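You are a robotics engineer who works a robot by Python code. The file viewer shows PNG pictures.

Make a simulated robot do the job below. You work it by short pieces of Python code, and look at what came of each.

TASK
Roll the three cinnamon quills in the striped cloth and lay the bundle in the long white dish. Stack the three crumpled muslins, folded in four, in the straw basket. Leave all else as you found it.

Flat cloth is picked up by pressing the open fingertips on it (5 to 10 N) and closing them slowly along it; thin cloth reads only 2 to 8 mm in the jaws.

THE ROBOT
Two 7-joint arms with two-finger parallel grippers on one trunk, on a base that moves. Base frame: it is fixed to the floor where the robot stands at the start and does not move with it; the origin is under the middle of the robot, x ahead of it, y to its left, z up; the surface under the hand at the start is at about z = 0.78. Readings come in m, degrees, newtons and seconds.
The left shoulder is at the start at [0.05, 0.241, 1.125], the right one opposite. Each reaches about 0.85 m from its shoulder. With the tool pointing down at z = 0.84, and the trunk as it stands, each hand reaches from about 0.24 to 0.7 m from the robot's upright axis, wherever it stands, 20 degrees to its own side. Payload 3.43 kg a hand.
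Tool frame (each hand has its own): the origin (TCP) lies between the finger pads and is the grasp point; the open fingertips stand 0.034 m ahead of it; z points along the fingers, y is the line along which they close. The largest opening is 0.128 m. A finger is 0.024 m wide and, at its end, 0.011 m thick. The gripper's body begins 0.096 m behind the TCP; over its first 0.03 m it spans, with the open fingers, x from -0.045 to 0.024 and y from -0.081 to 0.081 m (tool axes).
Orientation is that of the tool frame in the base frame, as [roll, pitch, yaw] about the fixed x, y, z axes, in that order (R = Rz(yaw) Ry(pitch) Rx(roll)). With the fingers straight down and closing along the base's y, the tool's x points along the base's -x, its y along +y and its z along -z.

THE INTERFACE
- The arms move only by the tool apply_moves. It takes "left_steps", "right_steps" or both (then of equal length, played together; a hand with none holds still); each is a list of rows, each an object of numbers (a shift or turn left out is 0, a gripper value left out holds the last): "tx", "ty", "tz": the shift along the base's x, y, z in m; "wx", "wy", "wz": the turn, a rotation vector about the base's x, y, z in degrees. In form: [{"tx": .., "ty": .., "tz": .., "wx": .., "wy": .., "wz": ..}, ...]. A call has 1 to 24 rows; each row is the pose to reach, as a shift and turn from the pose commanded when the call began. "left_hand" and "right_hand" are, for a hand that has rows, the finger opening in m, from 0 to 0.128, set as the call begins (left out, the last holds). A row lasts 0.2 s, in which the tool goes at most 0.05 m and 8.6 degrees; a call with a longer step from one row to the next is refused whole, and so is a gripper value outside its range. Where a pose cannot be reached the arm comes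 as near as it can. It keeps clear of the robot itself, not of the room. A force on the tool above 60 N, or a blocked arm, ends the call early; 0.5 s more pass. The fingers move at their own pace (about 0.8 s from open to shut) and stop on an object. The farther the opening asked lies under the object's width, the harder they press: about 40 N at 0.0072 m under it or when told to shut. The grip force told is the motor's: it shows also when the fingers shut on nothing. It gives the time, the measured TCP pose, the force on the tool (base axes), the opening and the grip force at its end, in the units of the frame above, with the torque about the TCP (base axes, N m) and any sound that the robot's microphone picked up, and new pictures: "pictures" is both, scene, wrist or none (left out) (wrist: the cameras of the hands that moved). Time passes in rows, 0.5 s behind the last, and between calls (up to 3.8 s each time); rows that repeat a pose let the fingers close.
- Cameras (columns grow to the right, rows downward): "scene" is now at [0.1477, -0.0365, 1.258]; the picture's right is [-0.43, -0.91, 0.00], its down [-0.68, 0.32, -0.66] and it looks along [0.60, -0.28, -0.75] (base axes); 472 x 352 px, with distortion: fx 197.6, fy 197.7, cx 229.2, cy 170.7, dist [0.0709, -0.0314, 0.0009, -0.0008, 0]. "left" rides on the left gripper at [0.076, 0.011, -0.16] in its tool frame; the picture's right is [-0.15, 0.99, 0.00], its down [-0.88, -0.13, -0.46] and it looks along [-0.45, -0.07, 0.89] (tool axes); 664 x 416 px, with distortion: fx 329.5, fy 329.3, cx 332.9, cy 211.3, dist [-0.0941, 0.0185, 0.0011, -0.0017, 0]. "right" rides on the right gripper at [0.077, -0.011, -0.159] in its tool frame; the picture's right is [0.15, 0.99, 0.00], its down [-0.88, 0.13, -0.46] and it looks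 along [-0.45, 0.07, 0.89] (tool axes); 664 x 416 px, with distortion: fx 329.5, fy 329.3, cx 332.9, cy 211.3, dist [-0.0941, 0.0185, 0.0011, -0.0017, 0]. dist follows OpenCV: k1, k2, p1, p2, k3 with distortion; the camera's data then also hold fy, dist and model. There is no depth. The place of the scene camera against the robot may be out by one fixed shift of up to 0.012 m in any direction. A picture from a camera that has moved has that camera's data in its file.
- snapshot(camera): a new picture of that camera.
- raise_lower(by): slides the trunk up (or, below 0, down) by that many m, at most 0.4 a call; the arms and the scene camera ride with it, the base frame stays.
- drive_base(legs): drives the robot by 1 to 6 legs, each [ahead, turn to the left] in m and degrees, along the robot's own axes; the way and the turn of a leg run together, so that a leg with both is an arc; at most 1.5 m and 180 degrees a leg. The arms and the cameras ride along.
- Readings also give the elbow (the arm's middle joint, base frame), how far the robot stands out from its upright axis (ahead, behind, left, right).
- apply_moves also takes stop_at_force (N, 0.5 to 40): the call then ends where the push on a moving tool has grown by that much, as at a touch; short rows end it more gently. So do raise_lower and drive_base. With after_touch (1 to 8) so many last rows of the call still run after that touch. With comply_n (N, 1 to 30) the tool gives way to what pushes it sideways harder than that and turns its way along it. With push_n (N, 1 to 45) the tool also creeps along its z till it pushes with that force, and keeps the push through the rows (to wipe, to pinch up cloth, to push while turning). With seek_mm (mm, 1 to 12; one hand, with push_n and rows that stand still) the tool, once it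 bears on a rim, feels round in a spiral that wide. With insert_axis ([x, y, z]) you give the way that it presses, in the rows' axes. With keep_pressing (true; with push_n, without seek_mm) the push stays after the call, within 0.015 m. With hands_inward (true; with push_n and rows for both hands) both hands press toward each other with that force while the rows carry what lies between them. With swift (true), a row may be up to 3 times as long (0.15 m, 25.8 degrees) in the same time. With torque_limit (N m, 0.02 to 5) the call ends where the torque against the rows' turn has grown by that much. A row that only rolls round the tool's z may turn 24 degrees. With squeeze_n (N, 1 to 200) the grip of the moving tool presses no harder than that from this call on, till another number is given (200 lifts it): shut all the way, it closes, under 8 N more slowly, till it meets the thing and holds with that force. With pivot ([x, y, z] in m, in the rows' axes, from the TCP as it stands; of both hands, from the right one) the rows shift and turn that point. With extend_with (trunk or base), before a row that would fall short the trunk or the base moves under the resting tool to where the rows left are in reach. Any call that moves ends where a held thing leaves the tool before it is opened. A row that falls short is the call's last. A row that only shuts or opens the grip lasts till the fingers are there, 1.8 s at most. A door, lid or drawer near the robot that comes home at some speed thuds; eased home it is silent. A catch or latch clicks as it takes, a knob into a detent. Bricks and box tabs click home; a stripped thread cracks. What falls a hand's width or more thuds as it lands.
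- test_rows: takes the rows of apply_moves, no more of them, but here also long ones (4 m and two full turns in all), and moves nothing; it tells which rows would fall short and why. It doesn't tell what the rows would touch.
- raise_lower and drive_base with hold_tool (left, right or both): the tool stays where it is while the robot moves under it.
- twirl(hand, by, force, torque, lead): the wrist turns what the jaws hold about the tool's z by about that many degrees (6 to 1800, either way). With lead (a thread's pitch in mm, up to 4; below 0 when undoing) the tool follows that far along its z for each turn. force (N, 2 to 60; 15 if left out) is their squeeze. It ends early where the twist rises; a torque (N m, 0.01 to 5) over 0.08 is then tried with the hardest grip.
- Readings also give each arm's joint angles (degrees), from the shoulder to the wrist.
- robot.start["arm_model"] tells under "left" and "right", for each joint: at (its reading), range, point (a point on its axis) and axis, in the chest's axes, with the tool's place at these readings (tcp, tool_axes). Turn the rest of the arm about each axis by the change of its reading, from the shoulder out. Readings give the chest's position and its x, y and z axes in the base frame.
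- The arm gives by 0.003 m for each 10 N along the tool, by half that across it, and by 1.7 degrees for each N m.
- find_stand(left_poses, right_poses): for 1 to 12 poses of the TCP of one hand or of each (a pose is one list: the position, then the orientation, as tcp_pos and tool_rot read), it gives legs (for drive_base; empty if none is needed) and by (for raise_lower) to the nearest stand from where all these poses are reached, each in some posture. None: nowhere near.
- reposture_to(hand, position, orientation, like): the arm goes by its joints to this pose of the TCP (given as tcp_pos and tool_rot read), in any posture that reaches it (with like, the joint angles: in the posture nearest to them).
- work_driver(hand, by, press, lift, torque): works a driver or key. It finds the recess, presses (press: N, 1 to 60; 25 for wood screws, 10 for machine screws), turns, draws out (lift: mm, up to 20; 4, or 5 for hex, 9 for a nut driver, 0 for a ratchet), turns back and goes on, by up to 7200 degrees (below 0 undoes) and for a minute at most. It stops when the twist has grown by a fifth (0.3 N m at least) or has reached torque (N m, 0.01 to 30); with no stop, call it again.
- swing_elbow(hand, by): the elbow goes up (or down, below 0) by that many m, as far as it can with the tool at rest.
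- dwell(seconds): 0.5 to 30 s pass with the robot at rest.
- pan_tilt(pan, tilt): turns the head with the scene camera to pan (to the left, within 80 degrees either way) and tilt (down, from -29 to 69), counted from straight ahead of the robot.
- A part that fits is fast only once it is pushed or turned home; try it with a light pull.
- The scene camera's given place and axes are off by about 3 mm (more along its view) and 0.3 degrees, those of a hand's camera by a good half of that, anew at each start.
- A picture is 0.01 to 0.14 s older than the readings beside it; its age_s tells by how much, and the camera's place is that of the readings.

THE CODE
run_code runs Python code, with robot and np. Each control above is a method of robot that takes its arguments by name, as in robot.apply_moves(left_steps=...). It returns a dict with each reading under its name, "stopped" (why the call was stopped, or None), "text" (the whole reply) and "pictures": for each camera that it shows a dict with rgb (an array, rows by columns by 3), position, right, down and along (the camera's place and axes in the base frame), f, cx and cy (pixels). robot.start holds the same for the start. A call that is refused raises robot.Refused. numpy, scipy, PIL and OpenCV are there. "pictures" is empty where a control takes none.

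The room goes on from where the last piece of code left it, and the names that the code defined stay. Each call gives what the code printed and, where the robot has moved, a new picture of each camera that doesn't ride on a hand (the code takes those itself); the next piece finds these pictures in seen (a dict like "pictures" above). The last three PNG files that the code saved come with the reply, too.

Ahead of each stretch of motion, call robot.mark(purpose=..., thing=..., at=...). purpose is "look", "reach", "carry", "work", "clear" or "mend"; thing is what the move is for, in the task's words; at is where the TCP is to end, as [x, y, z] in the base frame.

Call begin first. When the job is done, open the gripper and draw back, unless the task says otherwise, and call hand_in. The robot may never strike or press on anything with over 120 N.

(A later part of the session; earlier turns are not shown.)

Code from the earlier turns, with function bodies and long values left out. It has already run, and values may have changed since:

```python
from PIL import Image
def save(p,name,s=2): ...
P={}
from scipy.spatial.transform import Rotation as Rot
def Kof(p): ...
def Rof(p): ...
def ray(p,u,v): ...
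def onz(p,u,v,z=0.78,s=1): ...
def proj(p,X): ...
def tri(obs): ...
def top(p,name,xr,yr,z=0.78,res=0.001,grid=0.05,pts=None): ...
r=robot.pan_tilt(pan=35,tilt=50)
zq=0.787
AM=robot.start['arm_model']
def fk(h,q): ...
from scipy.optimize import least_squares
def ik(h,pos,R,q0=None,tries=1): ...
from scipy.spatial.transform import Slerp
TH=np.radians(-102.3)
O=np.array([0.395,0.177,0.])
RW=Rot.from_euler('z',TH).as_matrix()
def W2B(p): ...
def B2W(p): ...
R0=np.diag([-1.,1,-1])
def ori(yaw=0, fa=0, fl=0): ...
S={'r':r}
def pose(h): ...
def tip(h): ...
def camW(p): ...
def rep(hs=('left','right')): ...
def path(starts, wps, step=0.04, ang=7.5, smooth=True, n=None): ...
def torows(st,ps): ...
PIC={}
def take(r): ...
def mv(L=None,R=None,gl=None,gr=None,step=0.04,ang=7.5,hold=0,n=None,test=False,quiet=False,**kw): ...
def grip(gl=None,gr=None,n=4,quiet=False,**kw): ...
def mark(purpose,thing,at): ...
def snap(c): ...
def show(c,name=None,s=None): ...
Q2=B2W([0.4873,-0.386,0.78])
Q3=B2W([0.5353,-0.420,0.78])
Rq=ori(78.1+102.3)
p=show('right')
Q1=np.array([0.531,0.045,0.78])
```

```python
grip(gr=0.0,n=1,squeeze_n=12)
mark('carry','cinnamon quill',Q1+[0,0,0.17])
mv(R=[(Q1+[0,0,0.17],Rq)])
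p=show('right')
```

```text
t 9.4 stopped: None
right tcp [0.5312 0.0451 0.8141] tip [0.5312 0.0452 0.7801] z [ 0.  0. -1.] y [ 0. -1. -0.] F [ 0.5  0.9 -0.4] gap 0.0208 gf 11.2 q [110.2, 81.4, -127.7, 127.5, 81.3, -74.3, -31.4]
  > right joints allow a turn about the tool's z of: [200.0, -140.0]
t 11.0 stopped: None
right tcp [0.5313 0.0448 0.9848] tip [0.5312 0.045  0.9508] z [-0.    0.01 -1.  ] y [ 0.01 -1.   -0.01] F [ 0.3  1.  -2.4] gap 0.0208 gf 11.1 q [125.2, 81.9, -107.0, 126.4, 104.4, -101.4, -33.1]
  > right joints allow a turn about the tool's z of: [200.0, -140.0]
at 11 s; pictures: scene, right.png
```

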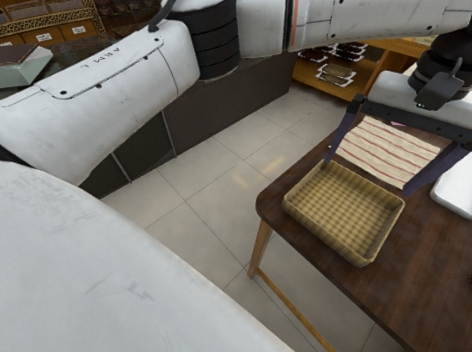

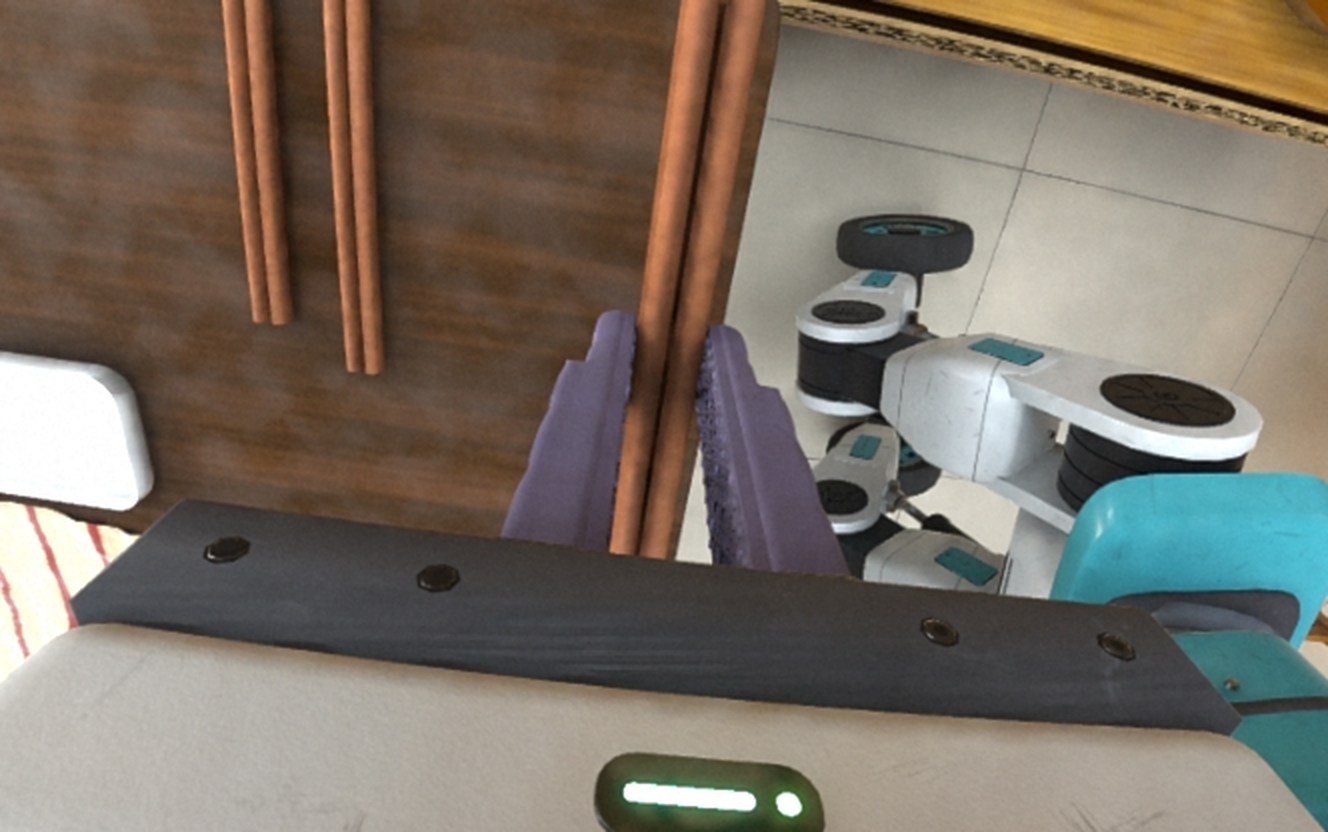

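```python
def base():
    x,y,h=S['r']['robot x, y, heading'];p=B2W([x,y,0]);return p[0],p[1],(h+102.3+180)%360-180
print(base())
mark('carry','cinnamon quill',[0.07,0.5,0.95])
take(robot.pan_tilt(pan=-30,tilt=52))
take(robot.drive_base(legs=[[0,76.5],[0.307,0],[0.55,-89]]));rep();print(base(),S['r']['stands out'])
p=show('scene');top(p,'a.png',(-0.4,0.9),(-0.1,1.4),res=0.0013,grid=0.1)
```

```text
(np.float64(0.25719571331524926), np.float64(-0.3501469192385678), 102.5)
t 22.1 stopped: None
left tcp [-0.3685  0.5102  0.9712] tip [-0.3684  0.5102  0.9372] z [ 0. -0. -1.] y [-1.    0.02 -0.  ] F [-2.9  0.9 -2.3] gap 0.1279 gf 0.1 q [97.6, 4.5, -85.7, 68.8, 95.5, -97.3, 65.2]
right tcp [-0.0372  0.3278  0.9839] tip [-0.0372  0.3279  0.9499] z [ 0.  0. -1.] y [-0.23 -0.97 -0.  ] F [ 1.4 -1.  -0.1] gap 0.0208 gf 11.0 q [124.9, 81.8, -106.9, 126.4, 104.3, -101.3, -32.9]
  > cut short: leg 3
(np.float64(-0.39429577333322147), np.float64(0.008191039711590733), 89.0) [0.55, 0.28, 0.31, 0.61]
at 22 s; pictures: scene, scene.png, a.png
```

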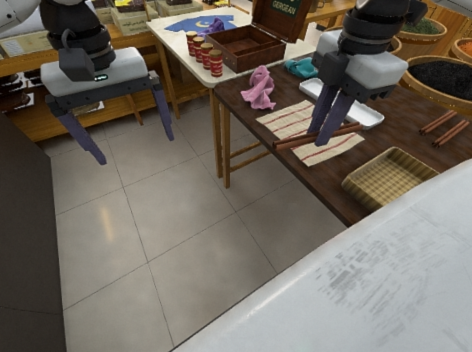

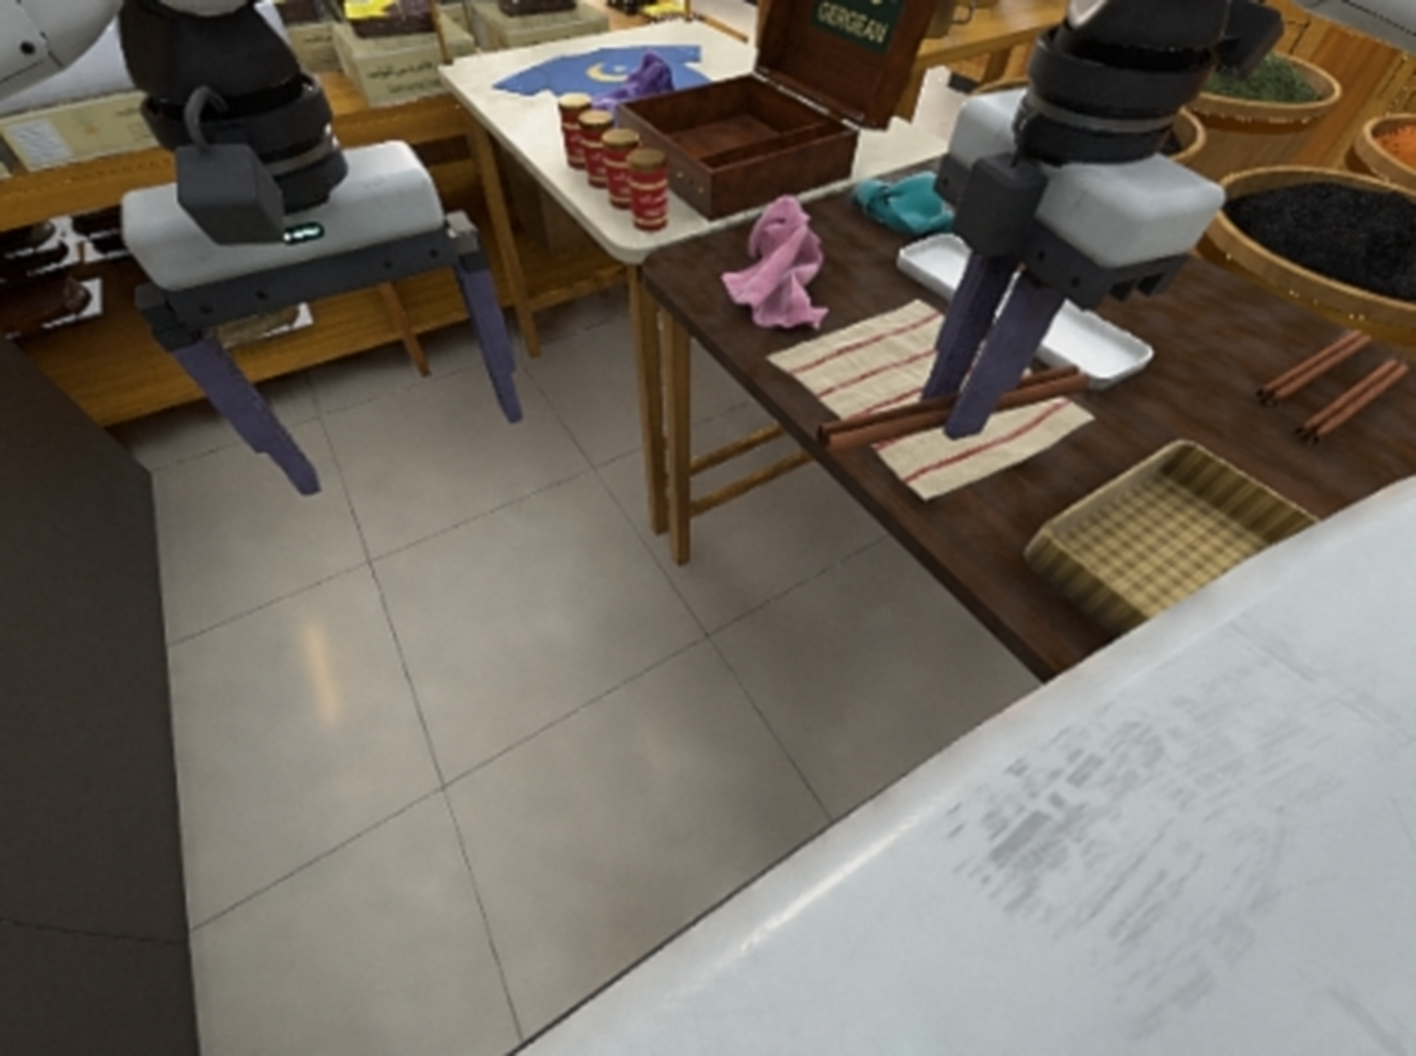

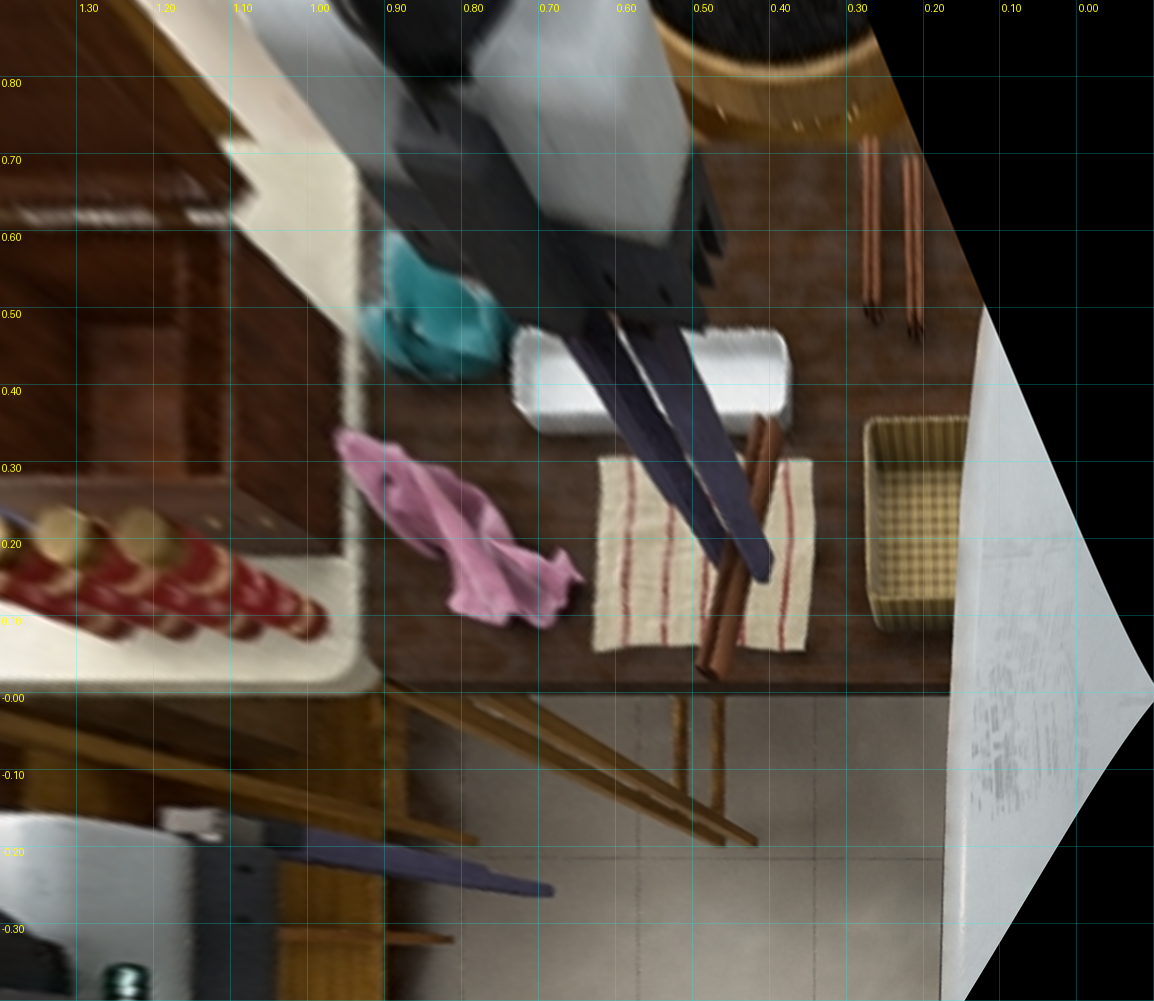

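```python
P['aisle']=PIC['scene']
take(robot.drive_base(legs=[[0.355,0],[0.245,-89]]));rep();print(base(),S['r']['stands out'])
take(robot.pan_tilt(pan=0,tilt=58))
p=show('scene');top(p,'a.png',(-0.1,0.8),(-0.1,1.3),res=0.0012,grid=0.1)
```

```text
t 28.2 stopped: None
left tcp [0.2724 0.506  0.9712] tip [0.2723 0.506  0.9372] z [-0. -0. -1.] y [-0.01  1.   -0.  ] F [ 0.8  1.5 -0.4] gap 0.1279 gf 0.0 q [97.6, 4.4, -85.6, 68.7, 95.4, -97.3, 65.2]
right tcp [0.099  0.1701 0.9836] tip [0.0992 0.1701 0.9496] z [ 0. -0. -1.] y [-0.98  0.2  -0.  ] F [-0.4 -0.3 -1.8] gap 0.0208 gf 10.9 q [124.8, 81.8, -106.8, 126.3, 104.2, -101.2, -33.0]
  > cut short: leg 2
(np.float64(-0.22987805986624113), np.float64(0.5173033902770529), 0.30000000000001137) [0.55, 0.28, 0.31, 0.61]
at 30 s; pictures: scene, scene.png, a.png
```

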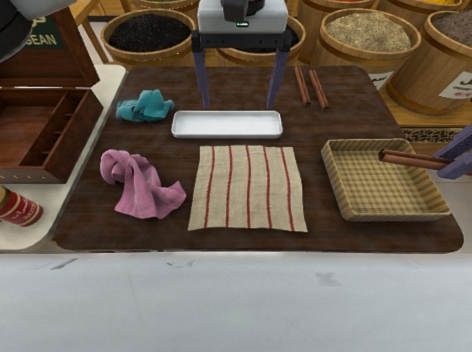

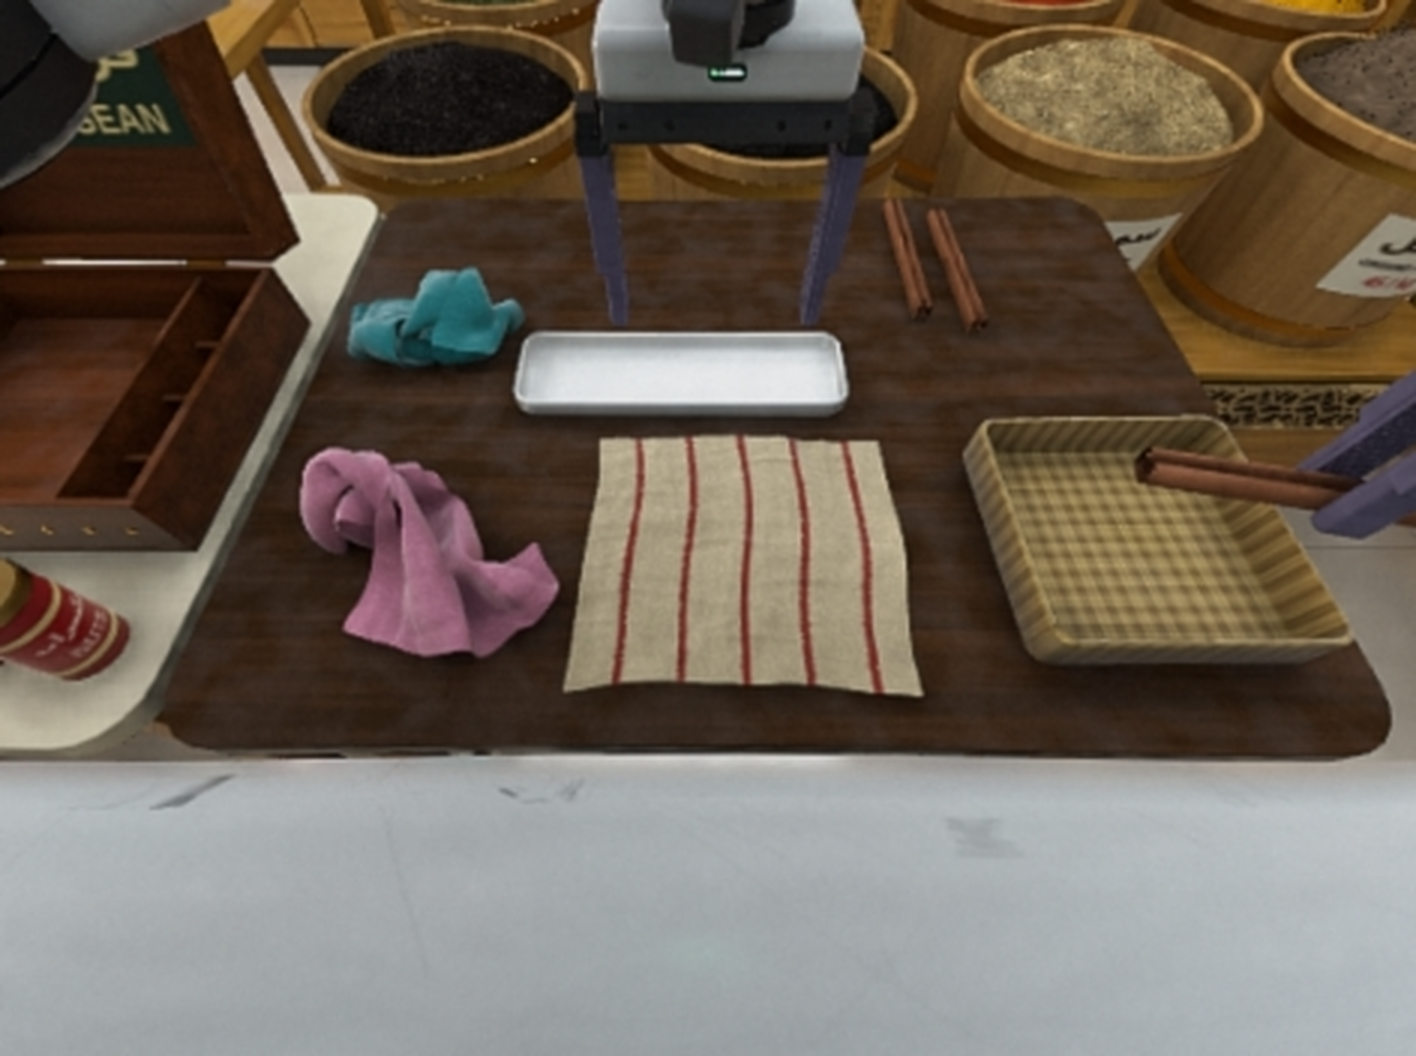

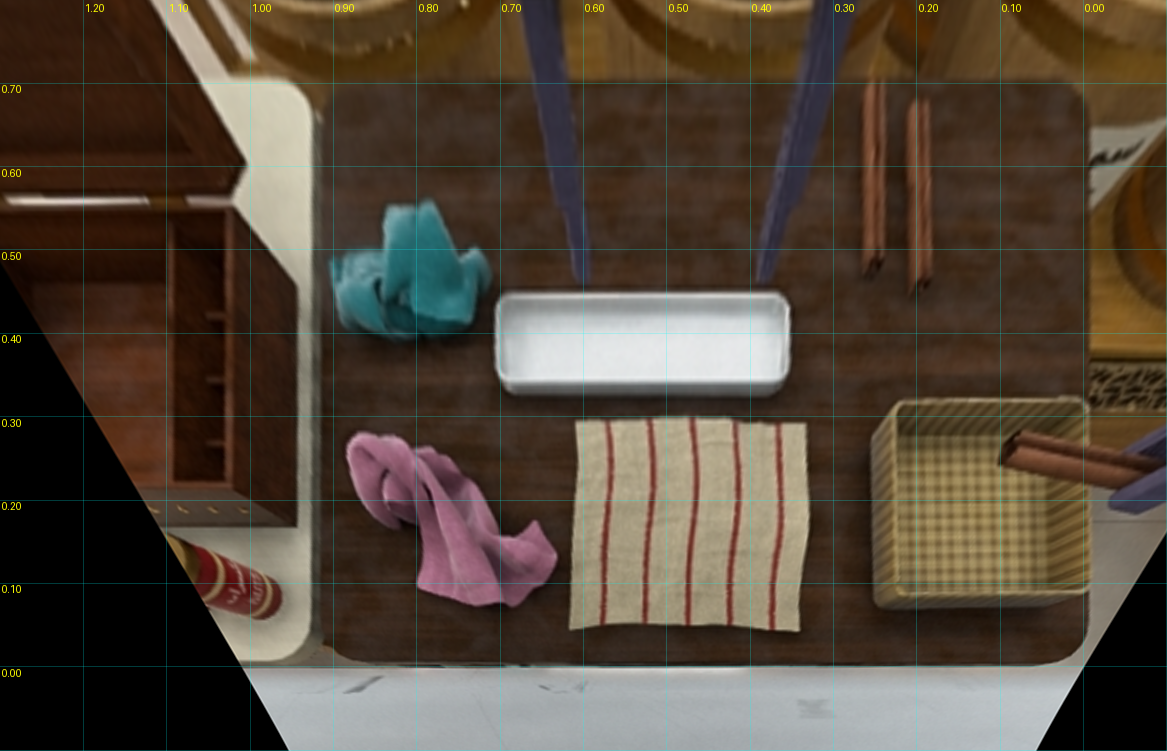

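```python
def crop(p,name,u0,v0,u1,v1,s=8):
    Image.fromarray(p['rgb'][v0:v1,u0:u1]).resize(((u1-u0)*s,(v1-v0)*s),Image.BICUBIC).save(name)
def avg(c,n=6):
    ps=[snap(c) for _ in range(n)];p=dict(ps[-1]);p['rgb']=np.mean([q['rgb'].astype(float) for q in ps],0).round().astype(np.uint8);PIC[c]=p;return p
p=avg('scene');crop(p,'a.png',280,55,472,185,7)
print(p['position'])
pl,Rl=pose('left');t=tip('left')
print(proj(p,[t+Rl[:,1]*0.0685,t-Rl[:,1]*0.0685])*3+1)
pl=show('left');pr=show('right')
```

```text
[-0.08328624  0.51999366  1.245     ]
[[617.58909799 329.25393968]
 [799.56988683 328.07986504]]
at 30 s; pictures: a.png, left.png, right.png
```

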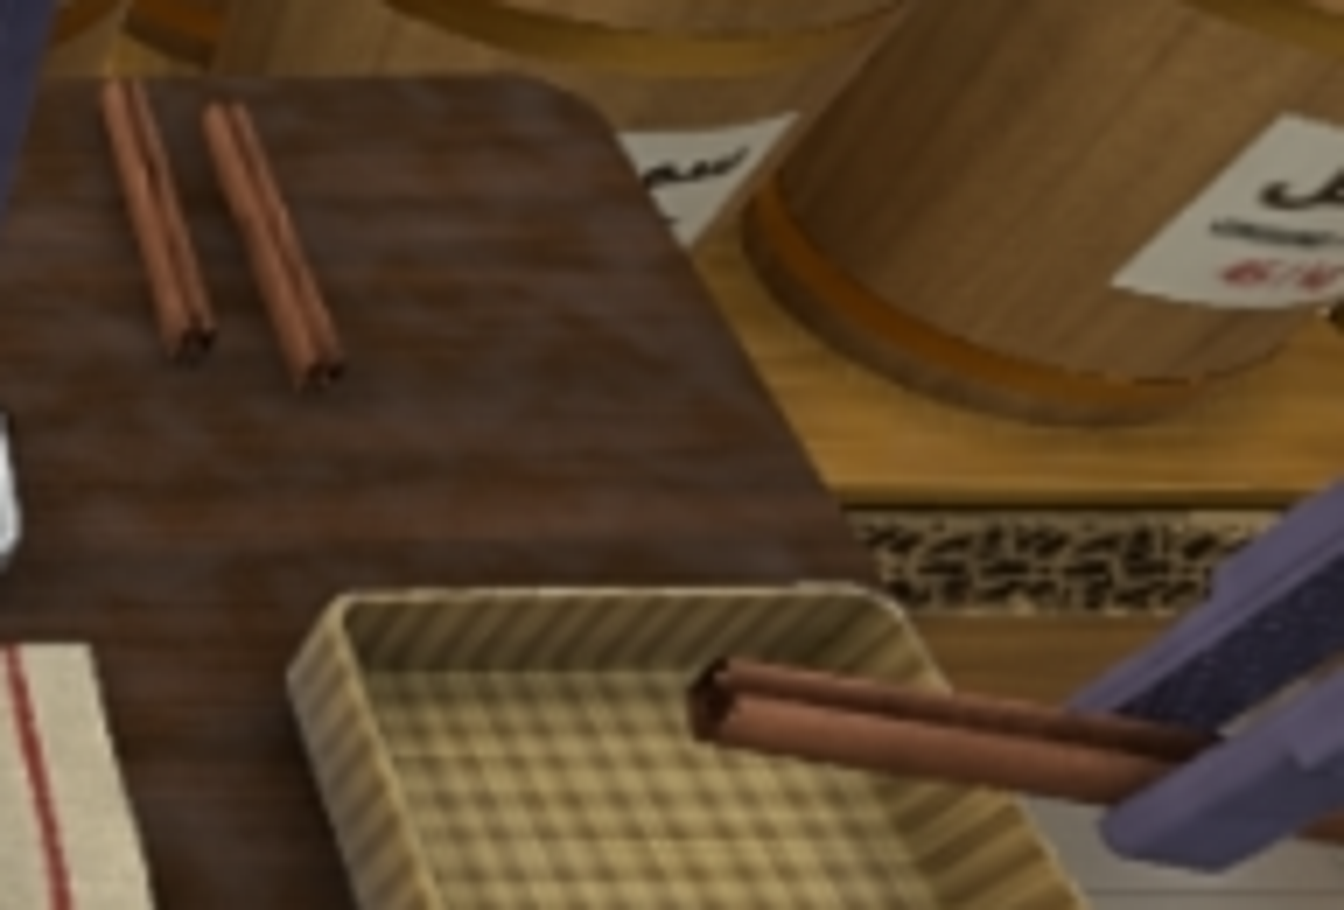

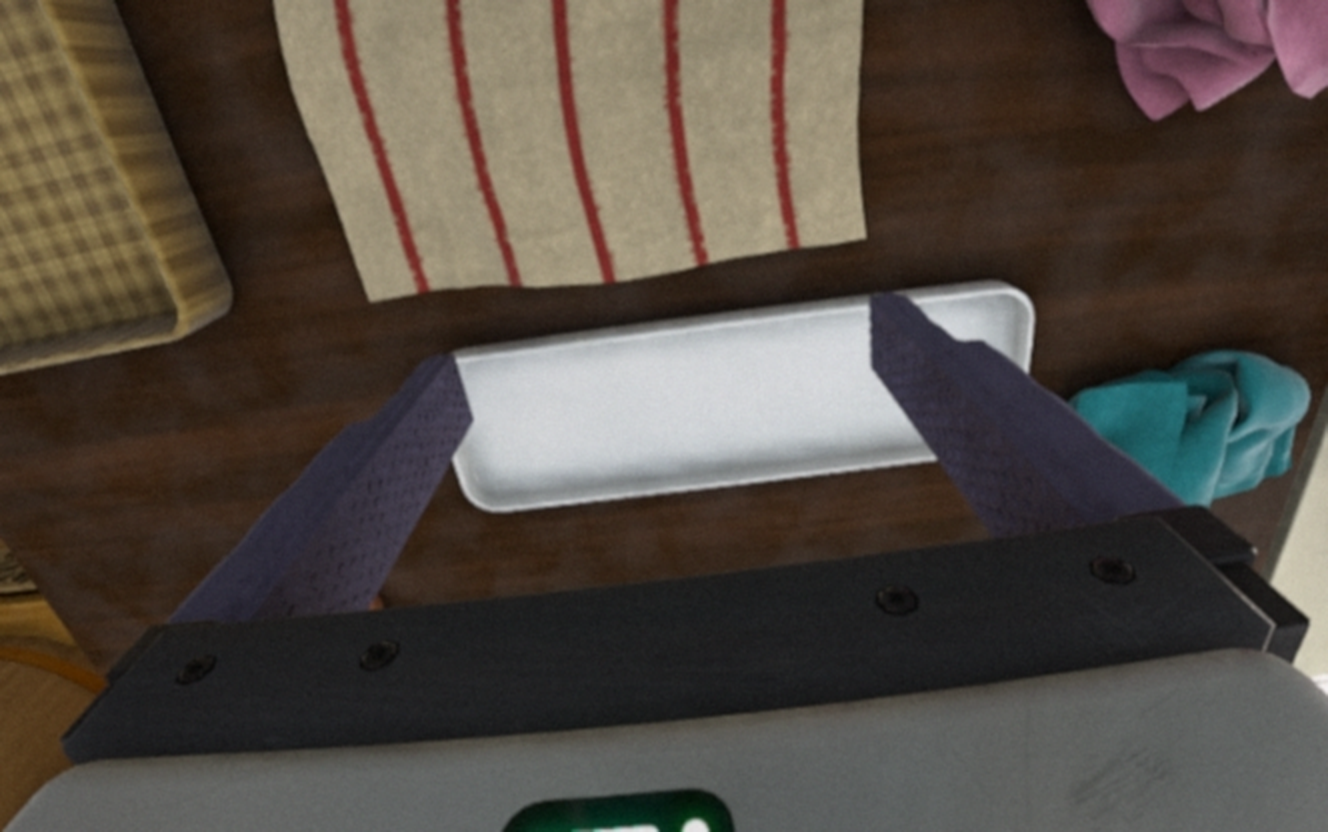

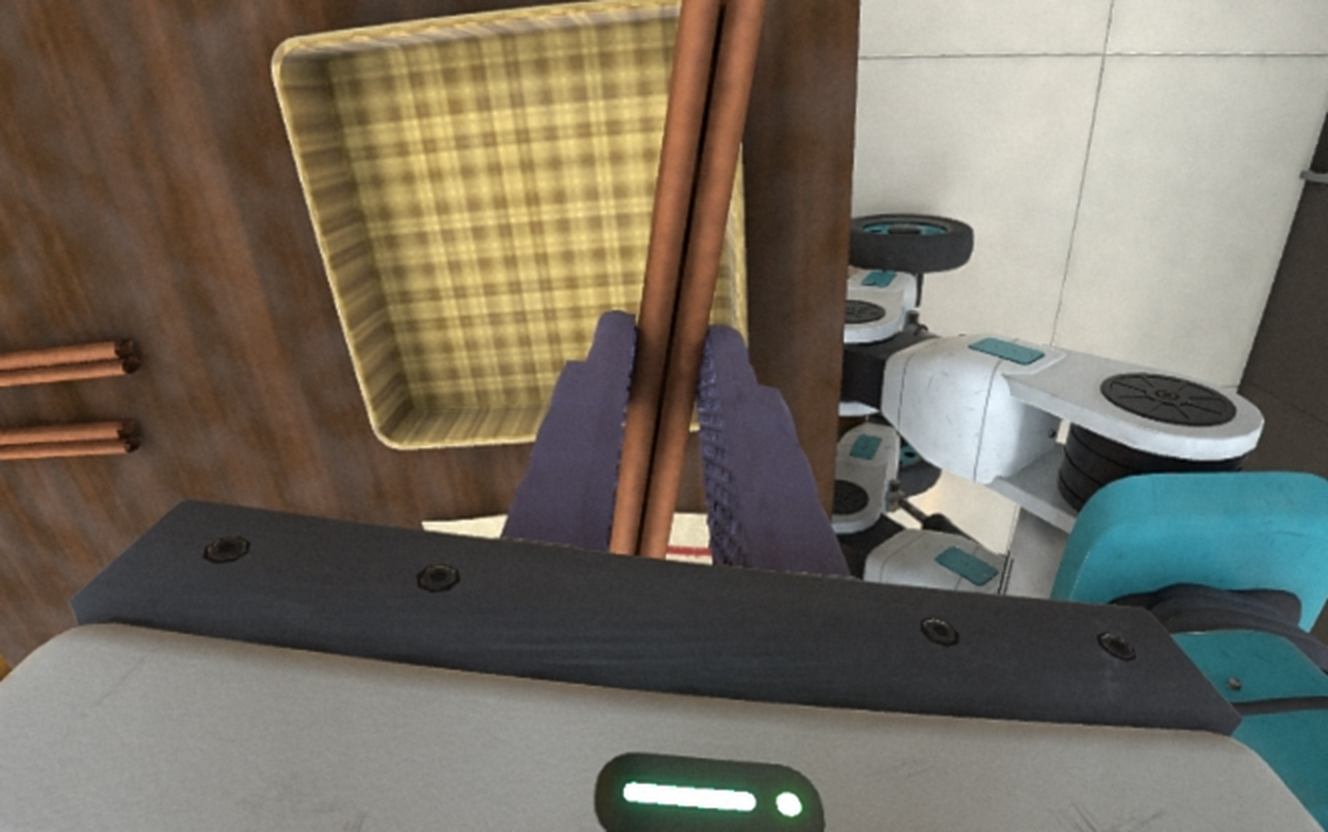

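```python
ps=PIC['scene']
zc=0.782
print('far right',onz(pl,370,301,zc,2),onz(pr,423,522,zc,2),onz(ps,879,441,zc,3))
print('far left',onz(pl,866,238,zc,2),onz(ps,600,438,zc,3))
print('near',onz(ps,564,692,zc,3),onz(ps,923,696,zc,3))
top(pl,'a.png',(0.0,0.6),(0.1,0.95),z=0.781,res=0.0008)
top(pr,'b.png',(-0.05,0.6),(-0.05,0.45),z=0.789,res=0.0007,pts=[Q2,Q3])
top(ps,'c.png',(0.0,0.6),(0.1,0.95),z=0.781,res=0.0008)
```

```text
far right [0.27443346 0.3399589  0.782     ] [0.27239117 0.34176762 0.782     ] [0.29042184 0.33260363 0.782     ]
far left [0.27777435 0.61174415 0.782     ] [0.29386738 0.60928196 0.782     ]
near [0.04361733 0.61605049 0.782     ] [0.04210076 0.34152743 0.782     ]
at 30 s; pictures: a.png, b.png, c.png
```

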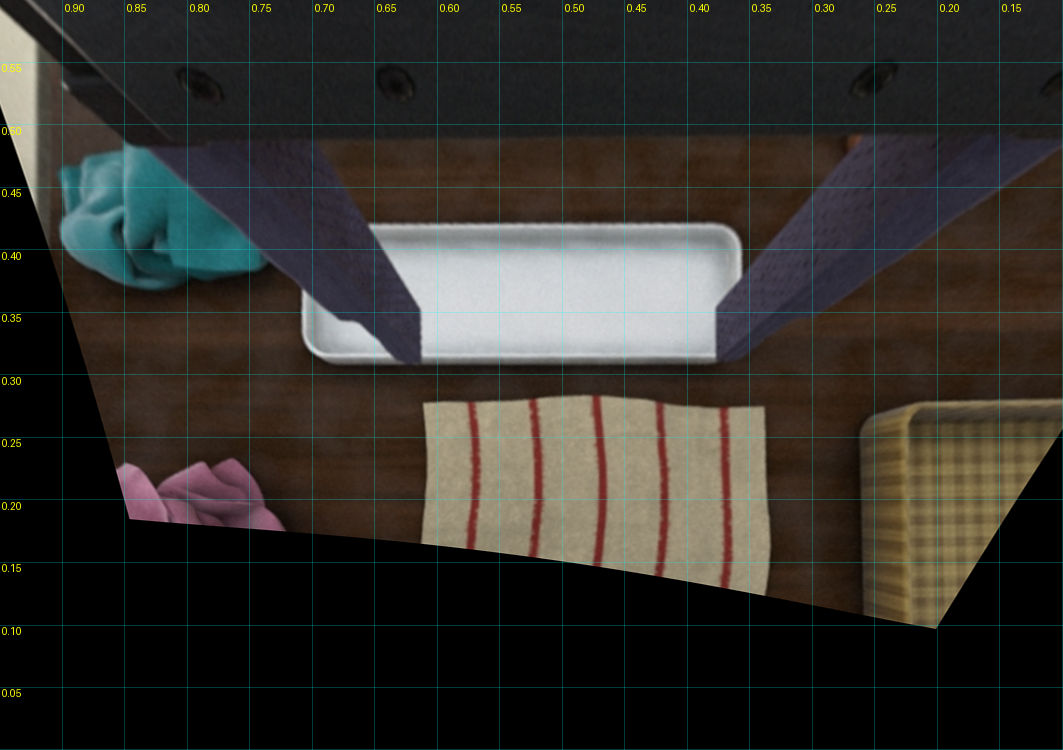

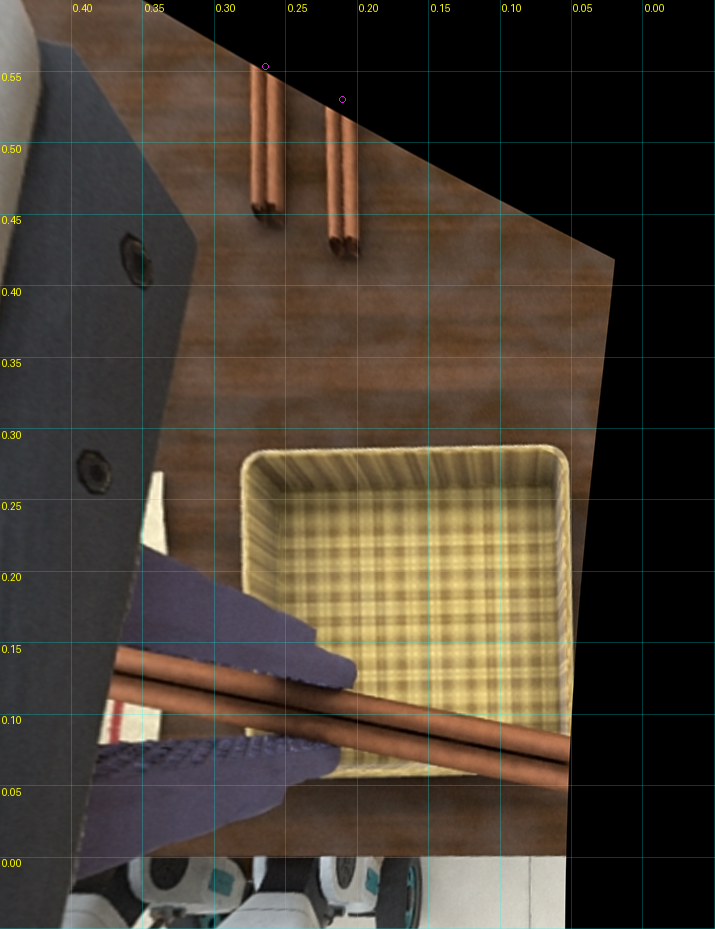

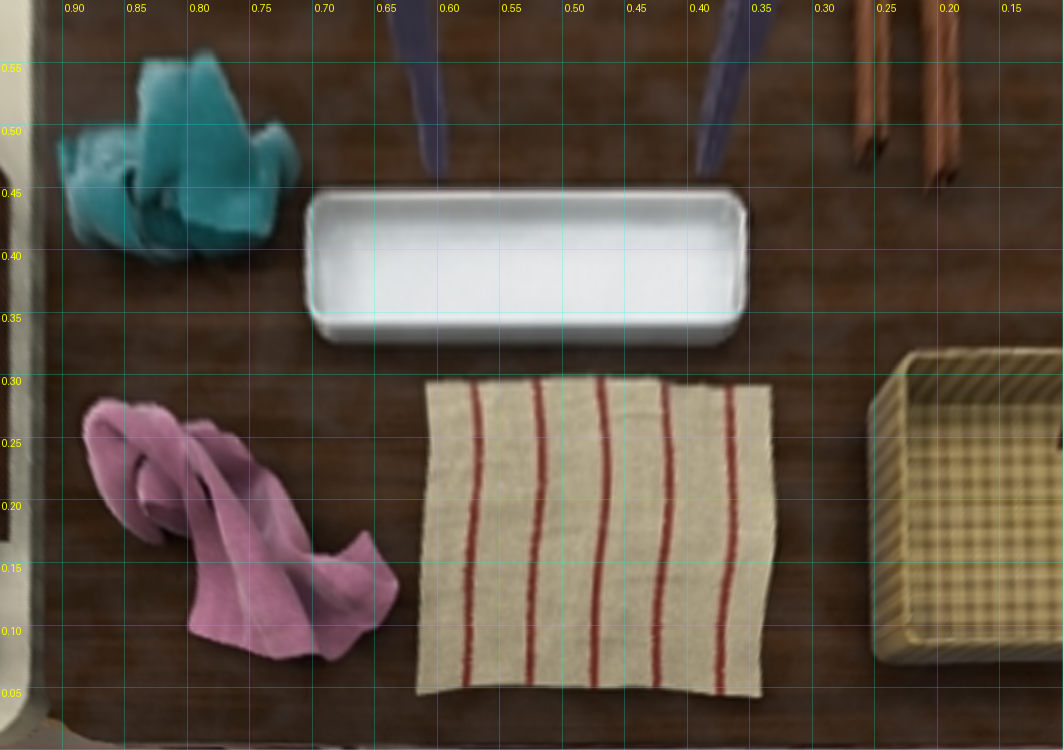

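```python
CAL=[((0.2735,0.341,0.782),(879,441)),((0.2778,0.6117,0.782),(600,438)),((0.268,0.5745,0.9372),(620,323)),((0.268,0.4375,0.9372),(808,323)),((0.431,0.211,0.789),(976,325)),((0.455,0.265,0.789),(921,312))]
def adj(p,x):
    q=dict(p);q['position']=np.array(p['position'])+x[:3];Rr=Rot.from_rotvec(x[3:]).as_matrix()
    for k in['right','down','along']:q[k]=Rr@p[k]
    return q
def f(x):
    q=adj(ps,x);e=[(proj(q,X)[0]-((np.array(uv)+.5)/3-.5))/0.5 for X,uv in CAL]
    return np.r_[np.ravel(e),x[:3]/0.008,x[3:]/0.006,(onz(q,1100,753,0.78,3)[0]+0.002)/0.002]
s=least_squares(f,np.zeros(6));print(s.x,s.fun.round(1));SX=s.x
_camW=camW
def take(r):
    S['r']=r
    for c,p in (r.get('pictures') or {}).items(): PIC[c]=adj(camW(p),SX) if c=='scene' else camW(p)
    return r
def snap(c):
    p=camW(robot.snapshot(camera=c)['pictures'][c]);PIC[c]=adj(p,SX) if c=='scene' else p;return PIC[c]
ps=avg('scene')
print('near',onz(ps,564,692,zc,3),onz(ps,923,696,zc,3),onz(ps,745,684,zc,3))
print('dish',tri([(ps,835,334,3),(pl,485,508,2)]),tri([(ps,524,402,3),(pl,1018,292,2)]))
print('basket',tri([(ps,985,420,3),(pl,180,335,2),(pr,385,443,2)]),tri([(ps,1225,422,3),(pr,280,48,2)]))
def chest():
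    c=B2W(S['r']['chest position']);A=RW.T@np.array(S['r']['chest axes']).T;return c,A
def ikW(h,tp,R,q0=None,dz=0,tries=1):
    c,A=chest();c=c+[0,0,dz];q,e=ik(h,A.T@(np.array(tp)-0.034*R[:,2]-c),A.T@R,q0 if q0 is not None else S['r'][h+'_joint angles'],tries)
    return q.round(0),round(e,1),(A@fk(h,q)[2][3]+c).round(2)
print(chest())
for fa in (20,30,40):
  for a in (0.50,0.53,0.55):
    print(fa,a,ikW('right',[a,0.265,0.782],ori(0,fa))[1],ikW('right',[a,0.265,0.782],ori(0,fa),dz=-0.08)[1])
```

```text
[-0.00334239  0.00480067 -0.00260137 -0.00078339  0.00892033 -0.00173428] [-1.1  2.5 -0.   2.1  1.3 -1.3 -1.5 -1.2  0.6  0.2  0.7 -0.7 -0.4  0.6
 -0.3 -0.1  1.5 -0.3 -1.1]
near [0.03530166 0.61949164 0.782     ] [0.03338593 0.34712522 0.782     ] [0.04110658 0.48110063 0.782     ]
dish (array([0.40857916, 0.37159455, 0.79711767]), [np.float64(0.0031892155284316747), np.float64(0.0031892155284315585)]) (array([0.31043647, 0.68610052, 0.80186467]), [np.float64(0.0007597812244379372), np.float64(0.0007597812244379777)])
basket (array([0.26413105, 0.25851367, 0.82617385]), [np.float64(0.002099127207858896), np.float64(0.0021229657728116767), np.float64(0.0037404627659838874)]) (array([0.25831091, 0.06066932, 0.83178069]), [np.float64(0.00020187164244413262), np.float64(0.00020187164244428688)])
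(array([-0.22842643,  0.51956453,  1.1246    ]), array([[ 0.99996741, -0.00462972,  0.        ],
       [ 0.00462972,  0.99996741,  0.        ],
       [ 0.        ,  0.        ,  1.        ]]))
20 0.5 0.0 0.0
20 0.53 7.0 2.6
20 0.55 21.0 16.1
30 0.5 0.0 0.0
30 0.53 0.0 0.0
30 0.55 0.0 0.0
40 0.5 0.0 0.0
40 0.53 0.0 0.0
40 0.55 0.0 0.0
at 30 s; pictures: none, as the robot has not moved
```

```python
LC=0.478
mark('carry','cinnamon quill',[0.197,LC,0.784])
RR=ori(90);RL=ori(-90)
L=[([0.25,0.68,0.94],ori(-45)),([0.22,0.76,0.94],RL)]
R=[([0.16,0.38,0.90],ori(85)),([0.197,LC,0.80],RR)]
mv(L=L,R=R,test=True)
mv(L=L,R=R,gl=0.04)
p=show('right');top(p,'a.png',(0.0,0.35),(0.3,0.65),z=0.782,res=0.0005)
p=show('left')
```

```text
14 rows every row is in reach
t 32.8 stopped: None
left tcp [0.2198 0.7606 0.9741] tip [0.2198 0.7606 0.9401] z [-0.  0. -1.] y [ 1. -0. -0.] F [ 2.2  1.7 -0.9] gap 0.0396 gf 0.1 q [93.7, 49.9, -79.2, 103.5, 95.8, -102.7, -35.7]
right tcp [0.1972 0.4783 0.8338] tip [0.1972 0.4781 0.7998] z [-0.   -0.01 -1.  ] y [-1.  0. -0.] F [-0.6 -1.6  0.4] gap 0.0208 gf 11.2 q [98.8, 17.6, -110.5, 98.5, 96.0, -71.5, -11.2]
  > left joints allow a turn about the tool's z of: [130.0, -210.0]
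  > right joints allow a turn about the tool's z of: [200.0, -160.0]
at 33 s; pictures: scene, right.png, a.png, left.png
```

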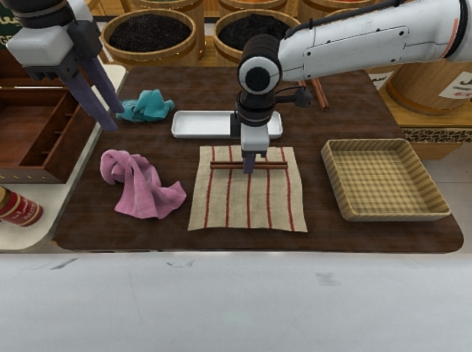

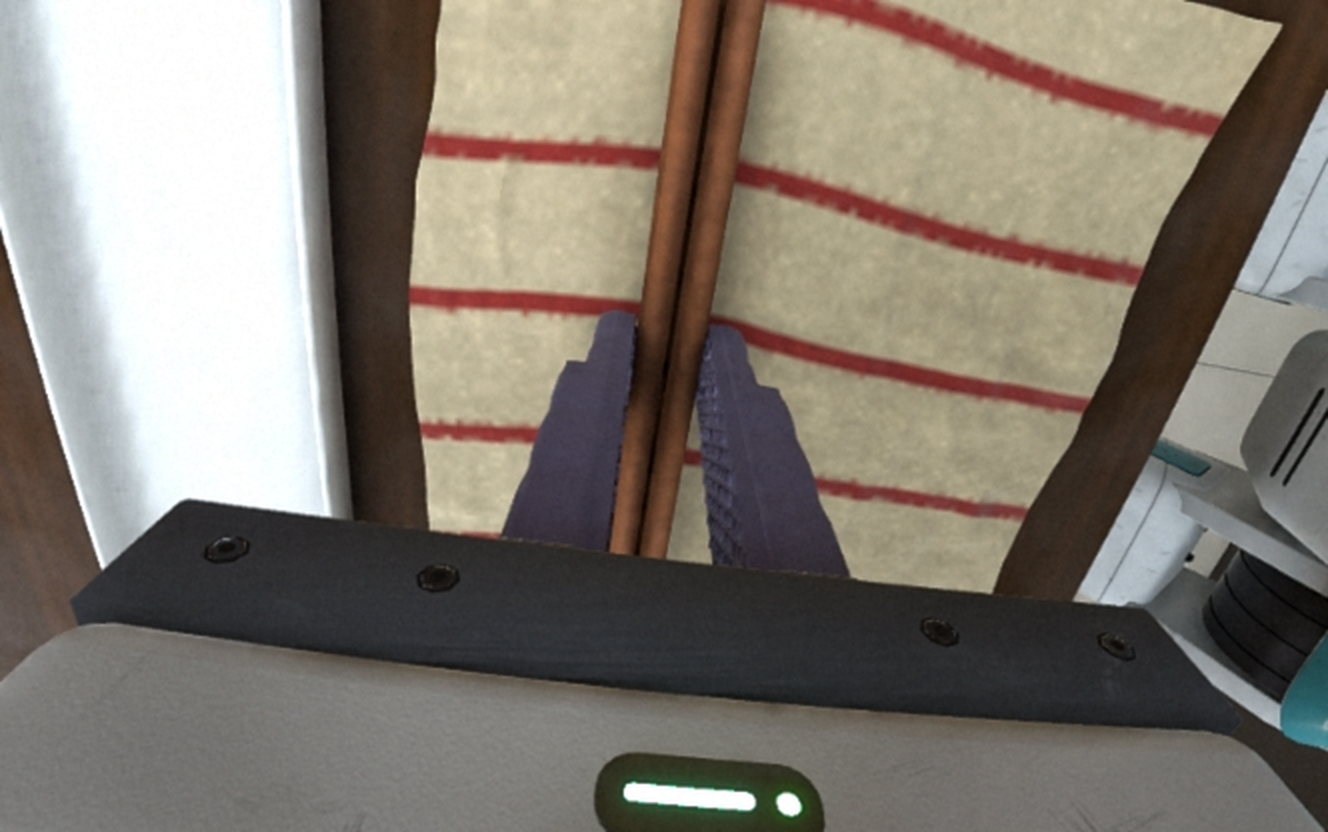

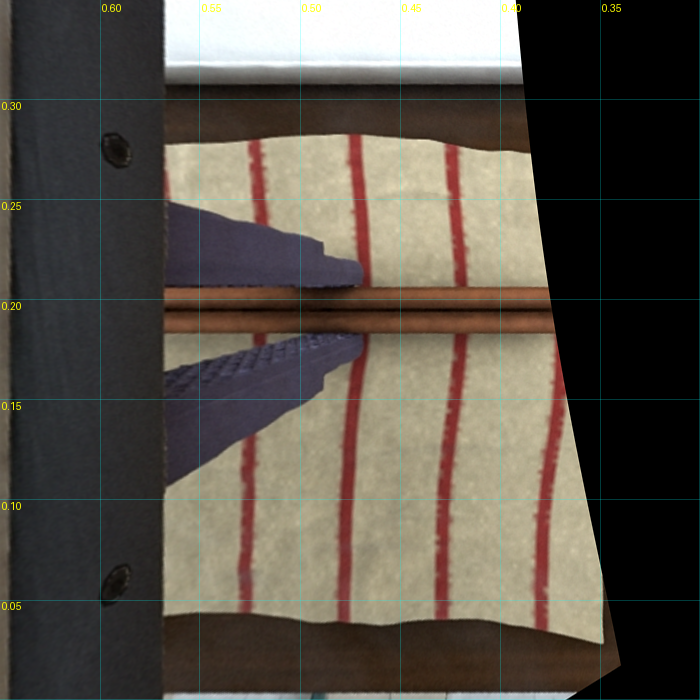

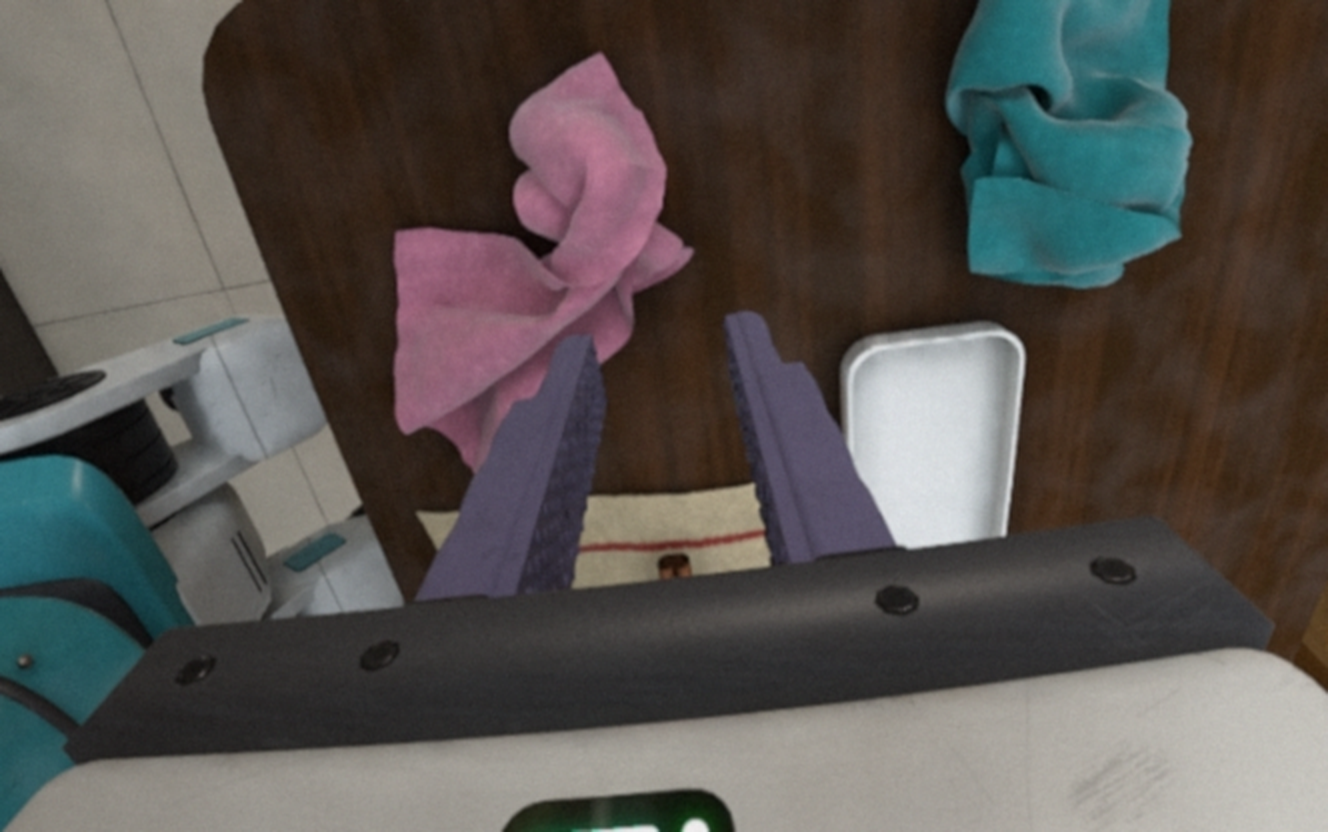

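```python
mv(R=[([0.197,LC,0.7835],RR)],step=0.012,quiet=True)
grip(gr=0.038,n=1,quiet=True)
mark('reach','cinnamon quill',[0.531,0.211,0.787])
R30=ori(0,30)
R=[([0.197,LC,0.83],RR),([0.33,0.33,0.89],ori(45,12)),([0.515,0.211,0.83],R30)]
mv(R=R,gr=0.038)
p=show('right');top(p,'a.png',(0.4,0.7),(0.1,0.35),z=0.796,res=0.0004,pts=[Q2,Q3])
ps=avg('scene');crop(ps,'b.png',160,100,340,250,6)
```

```text
t 37.9 stopped: None
right tcp [0.4974 0.2108 0.8597] tip [0.5145 0.2109 0.8303] z [ 0.5   0.   -0.87] y [0.01 1.   0.01] F [-1.5 -0.6 -1.8] gap 0.0379 gf 0.1 q [92.3, 32.0, -109.7, 53.0, 90.3, -48.6, 25.8]
  > right joints allow a turn about the tool's z of: [140.0, -190.0]
at 38 s; pictures: scene, right.png, a.png, b.png
```

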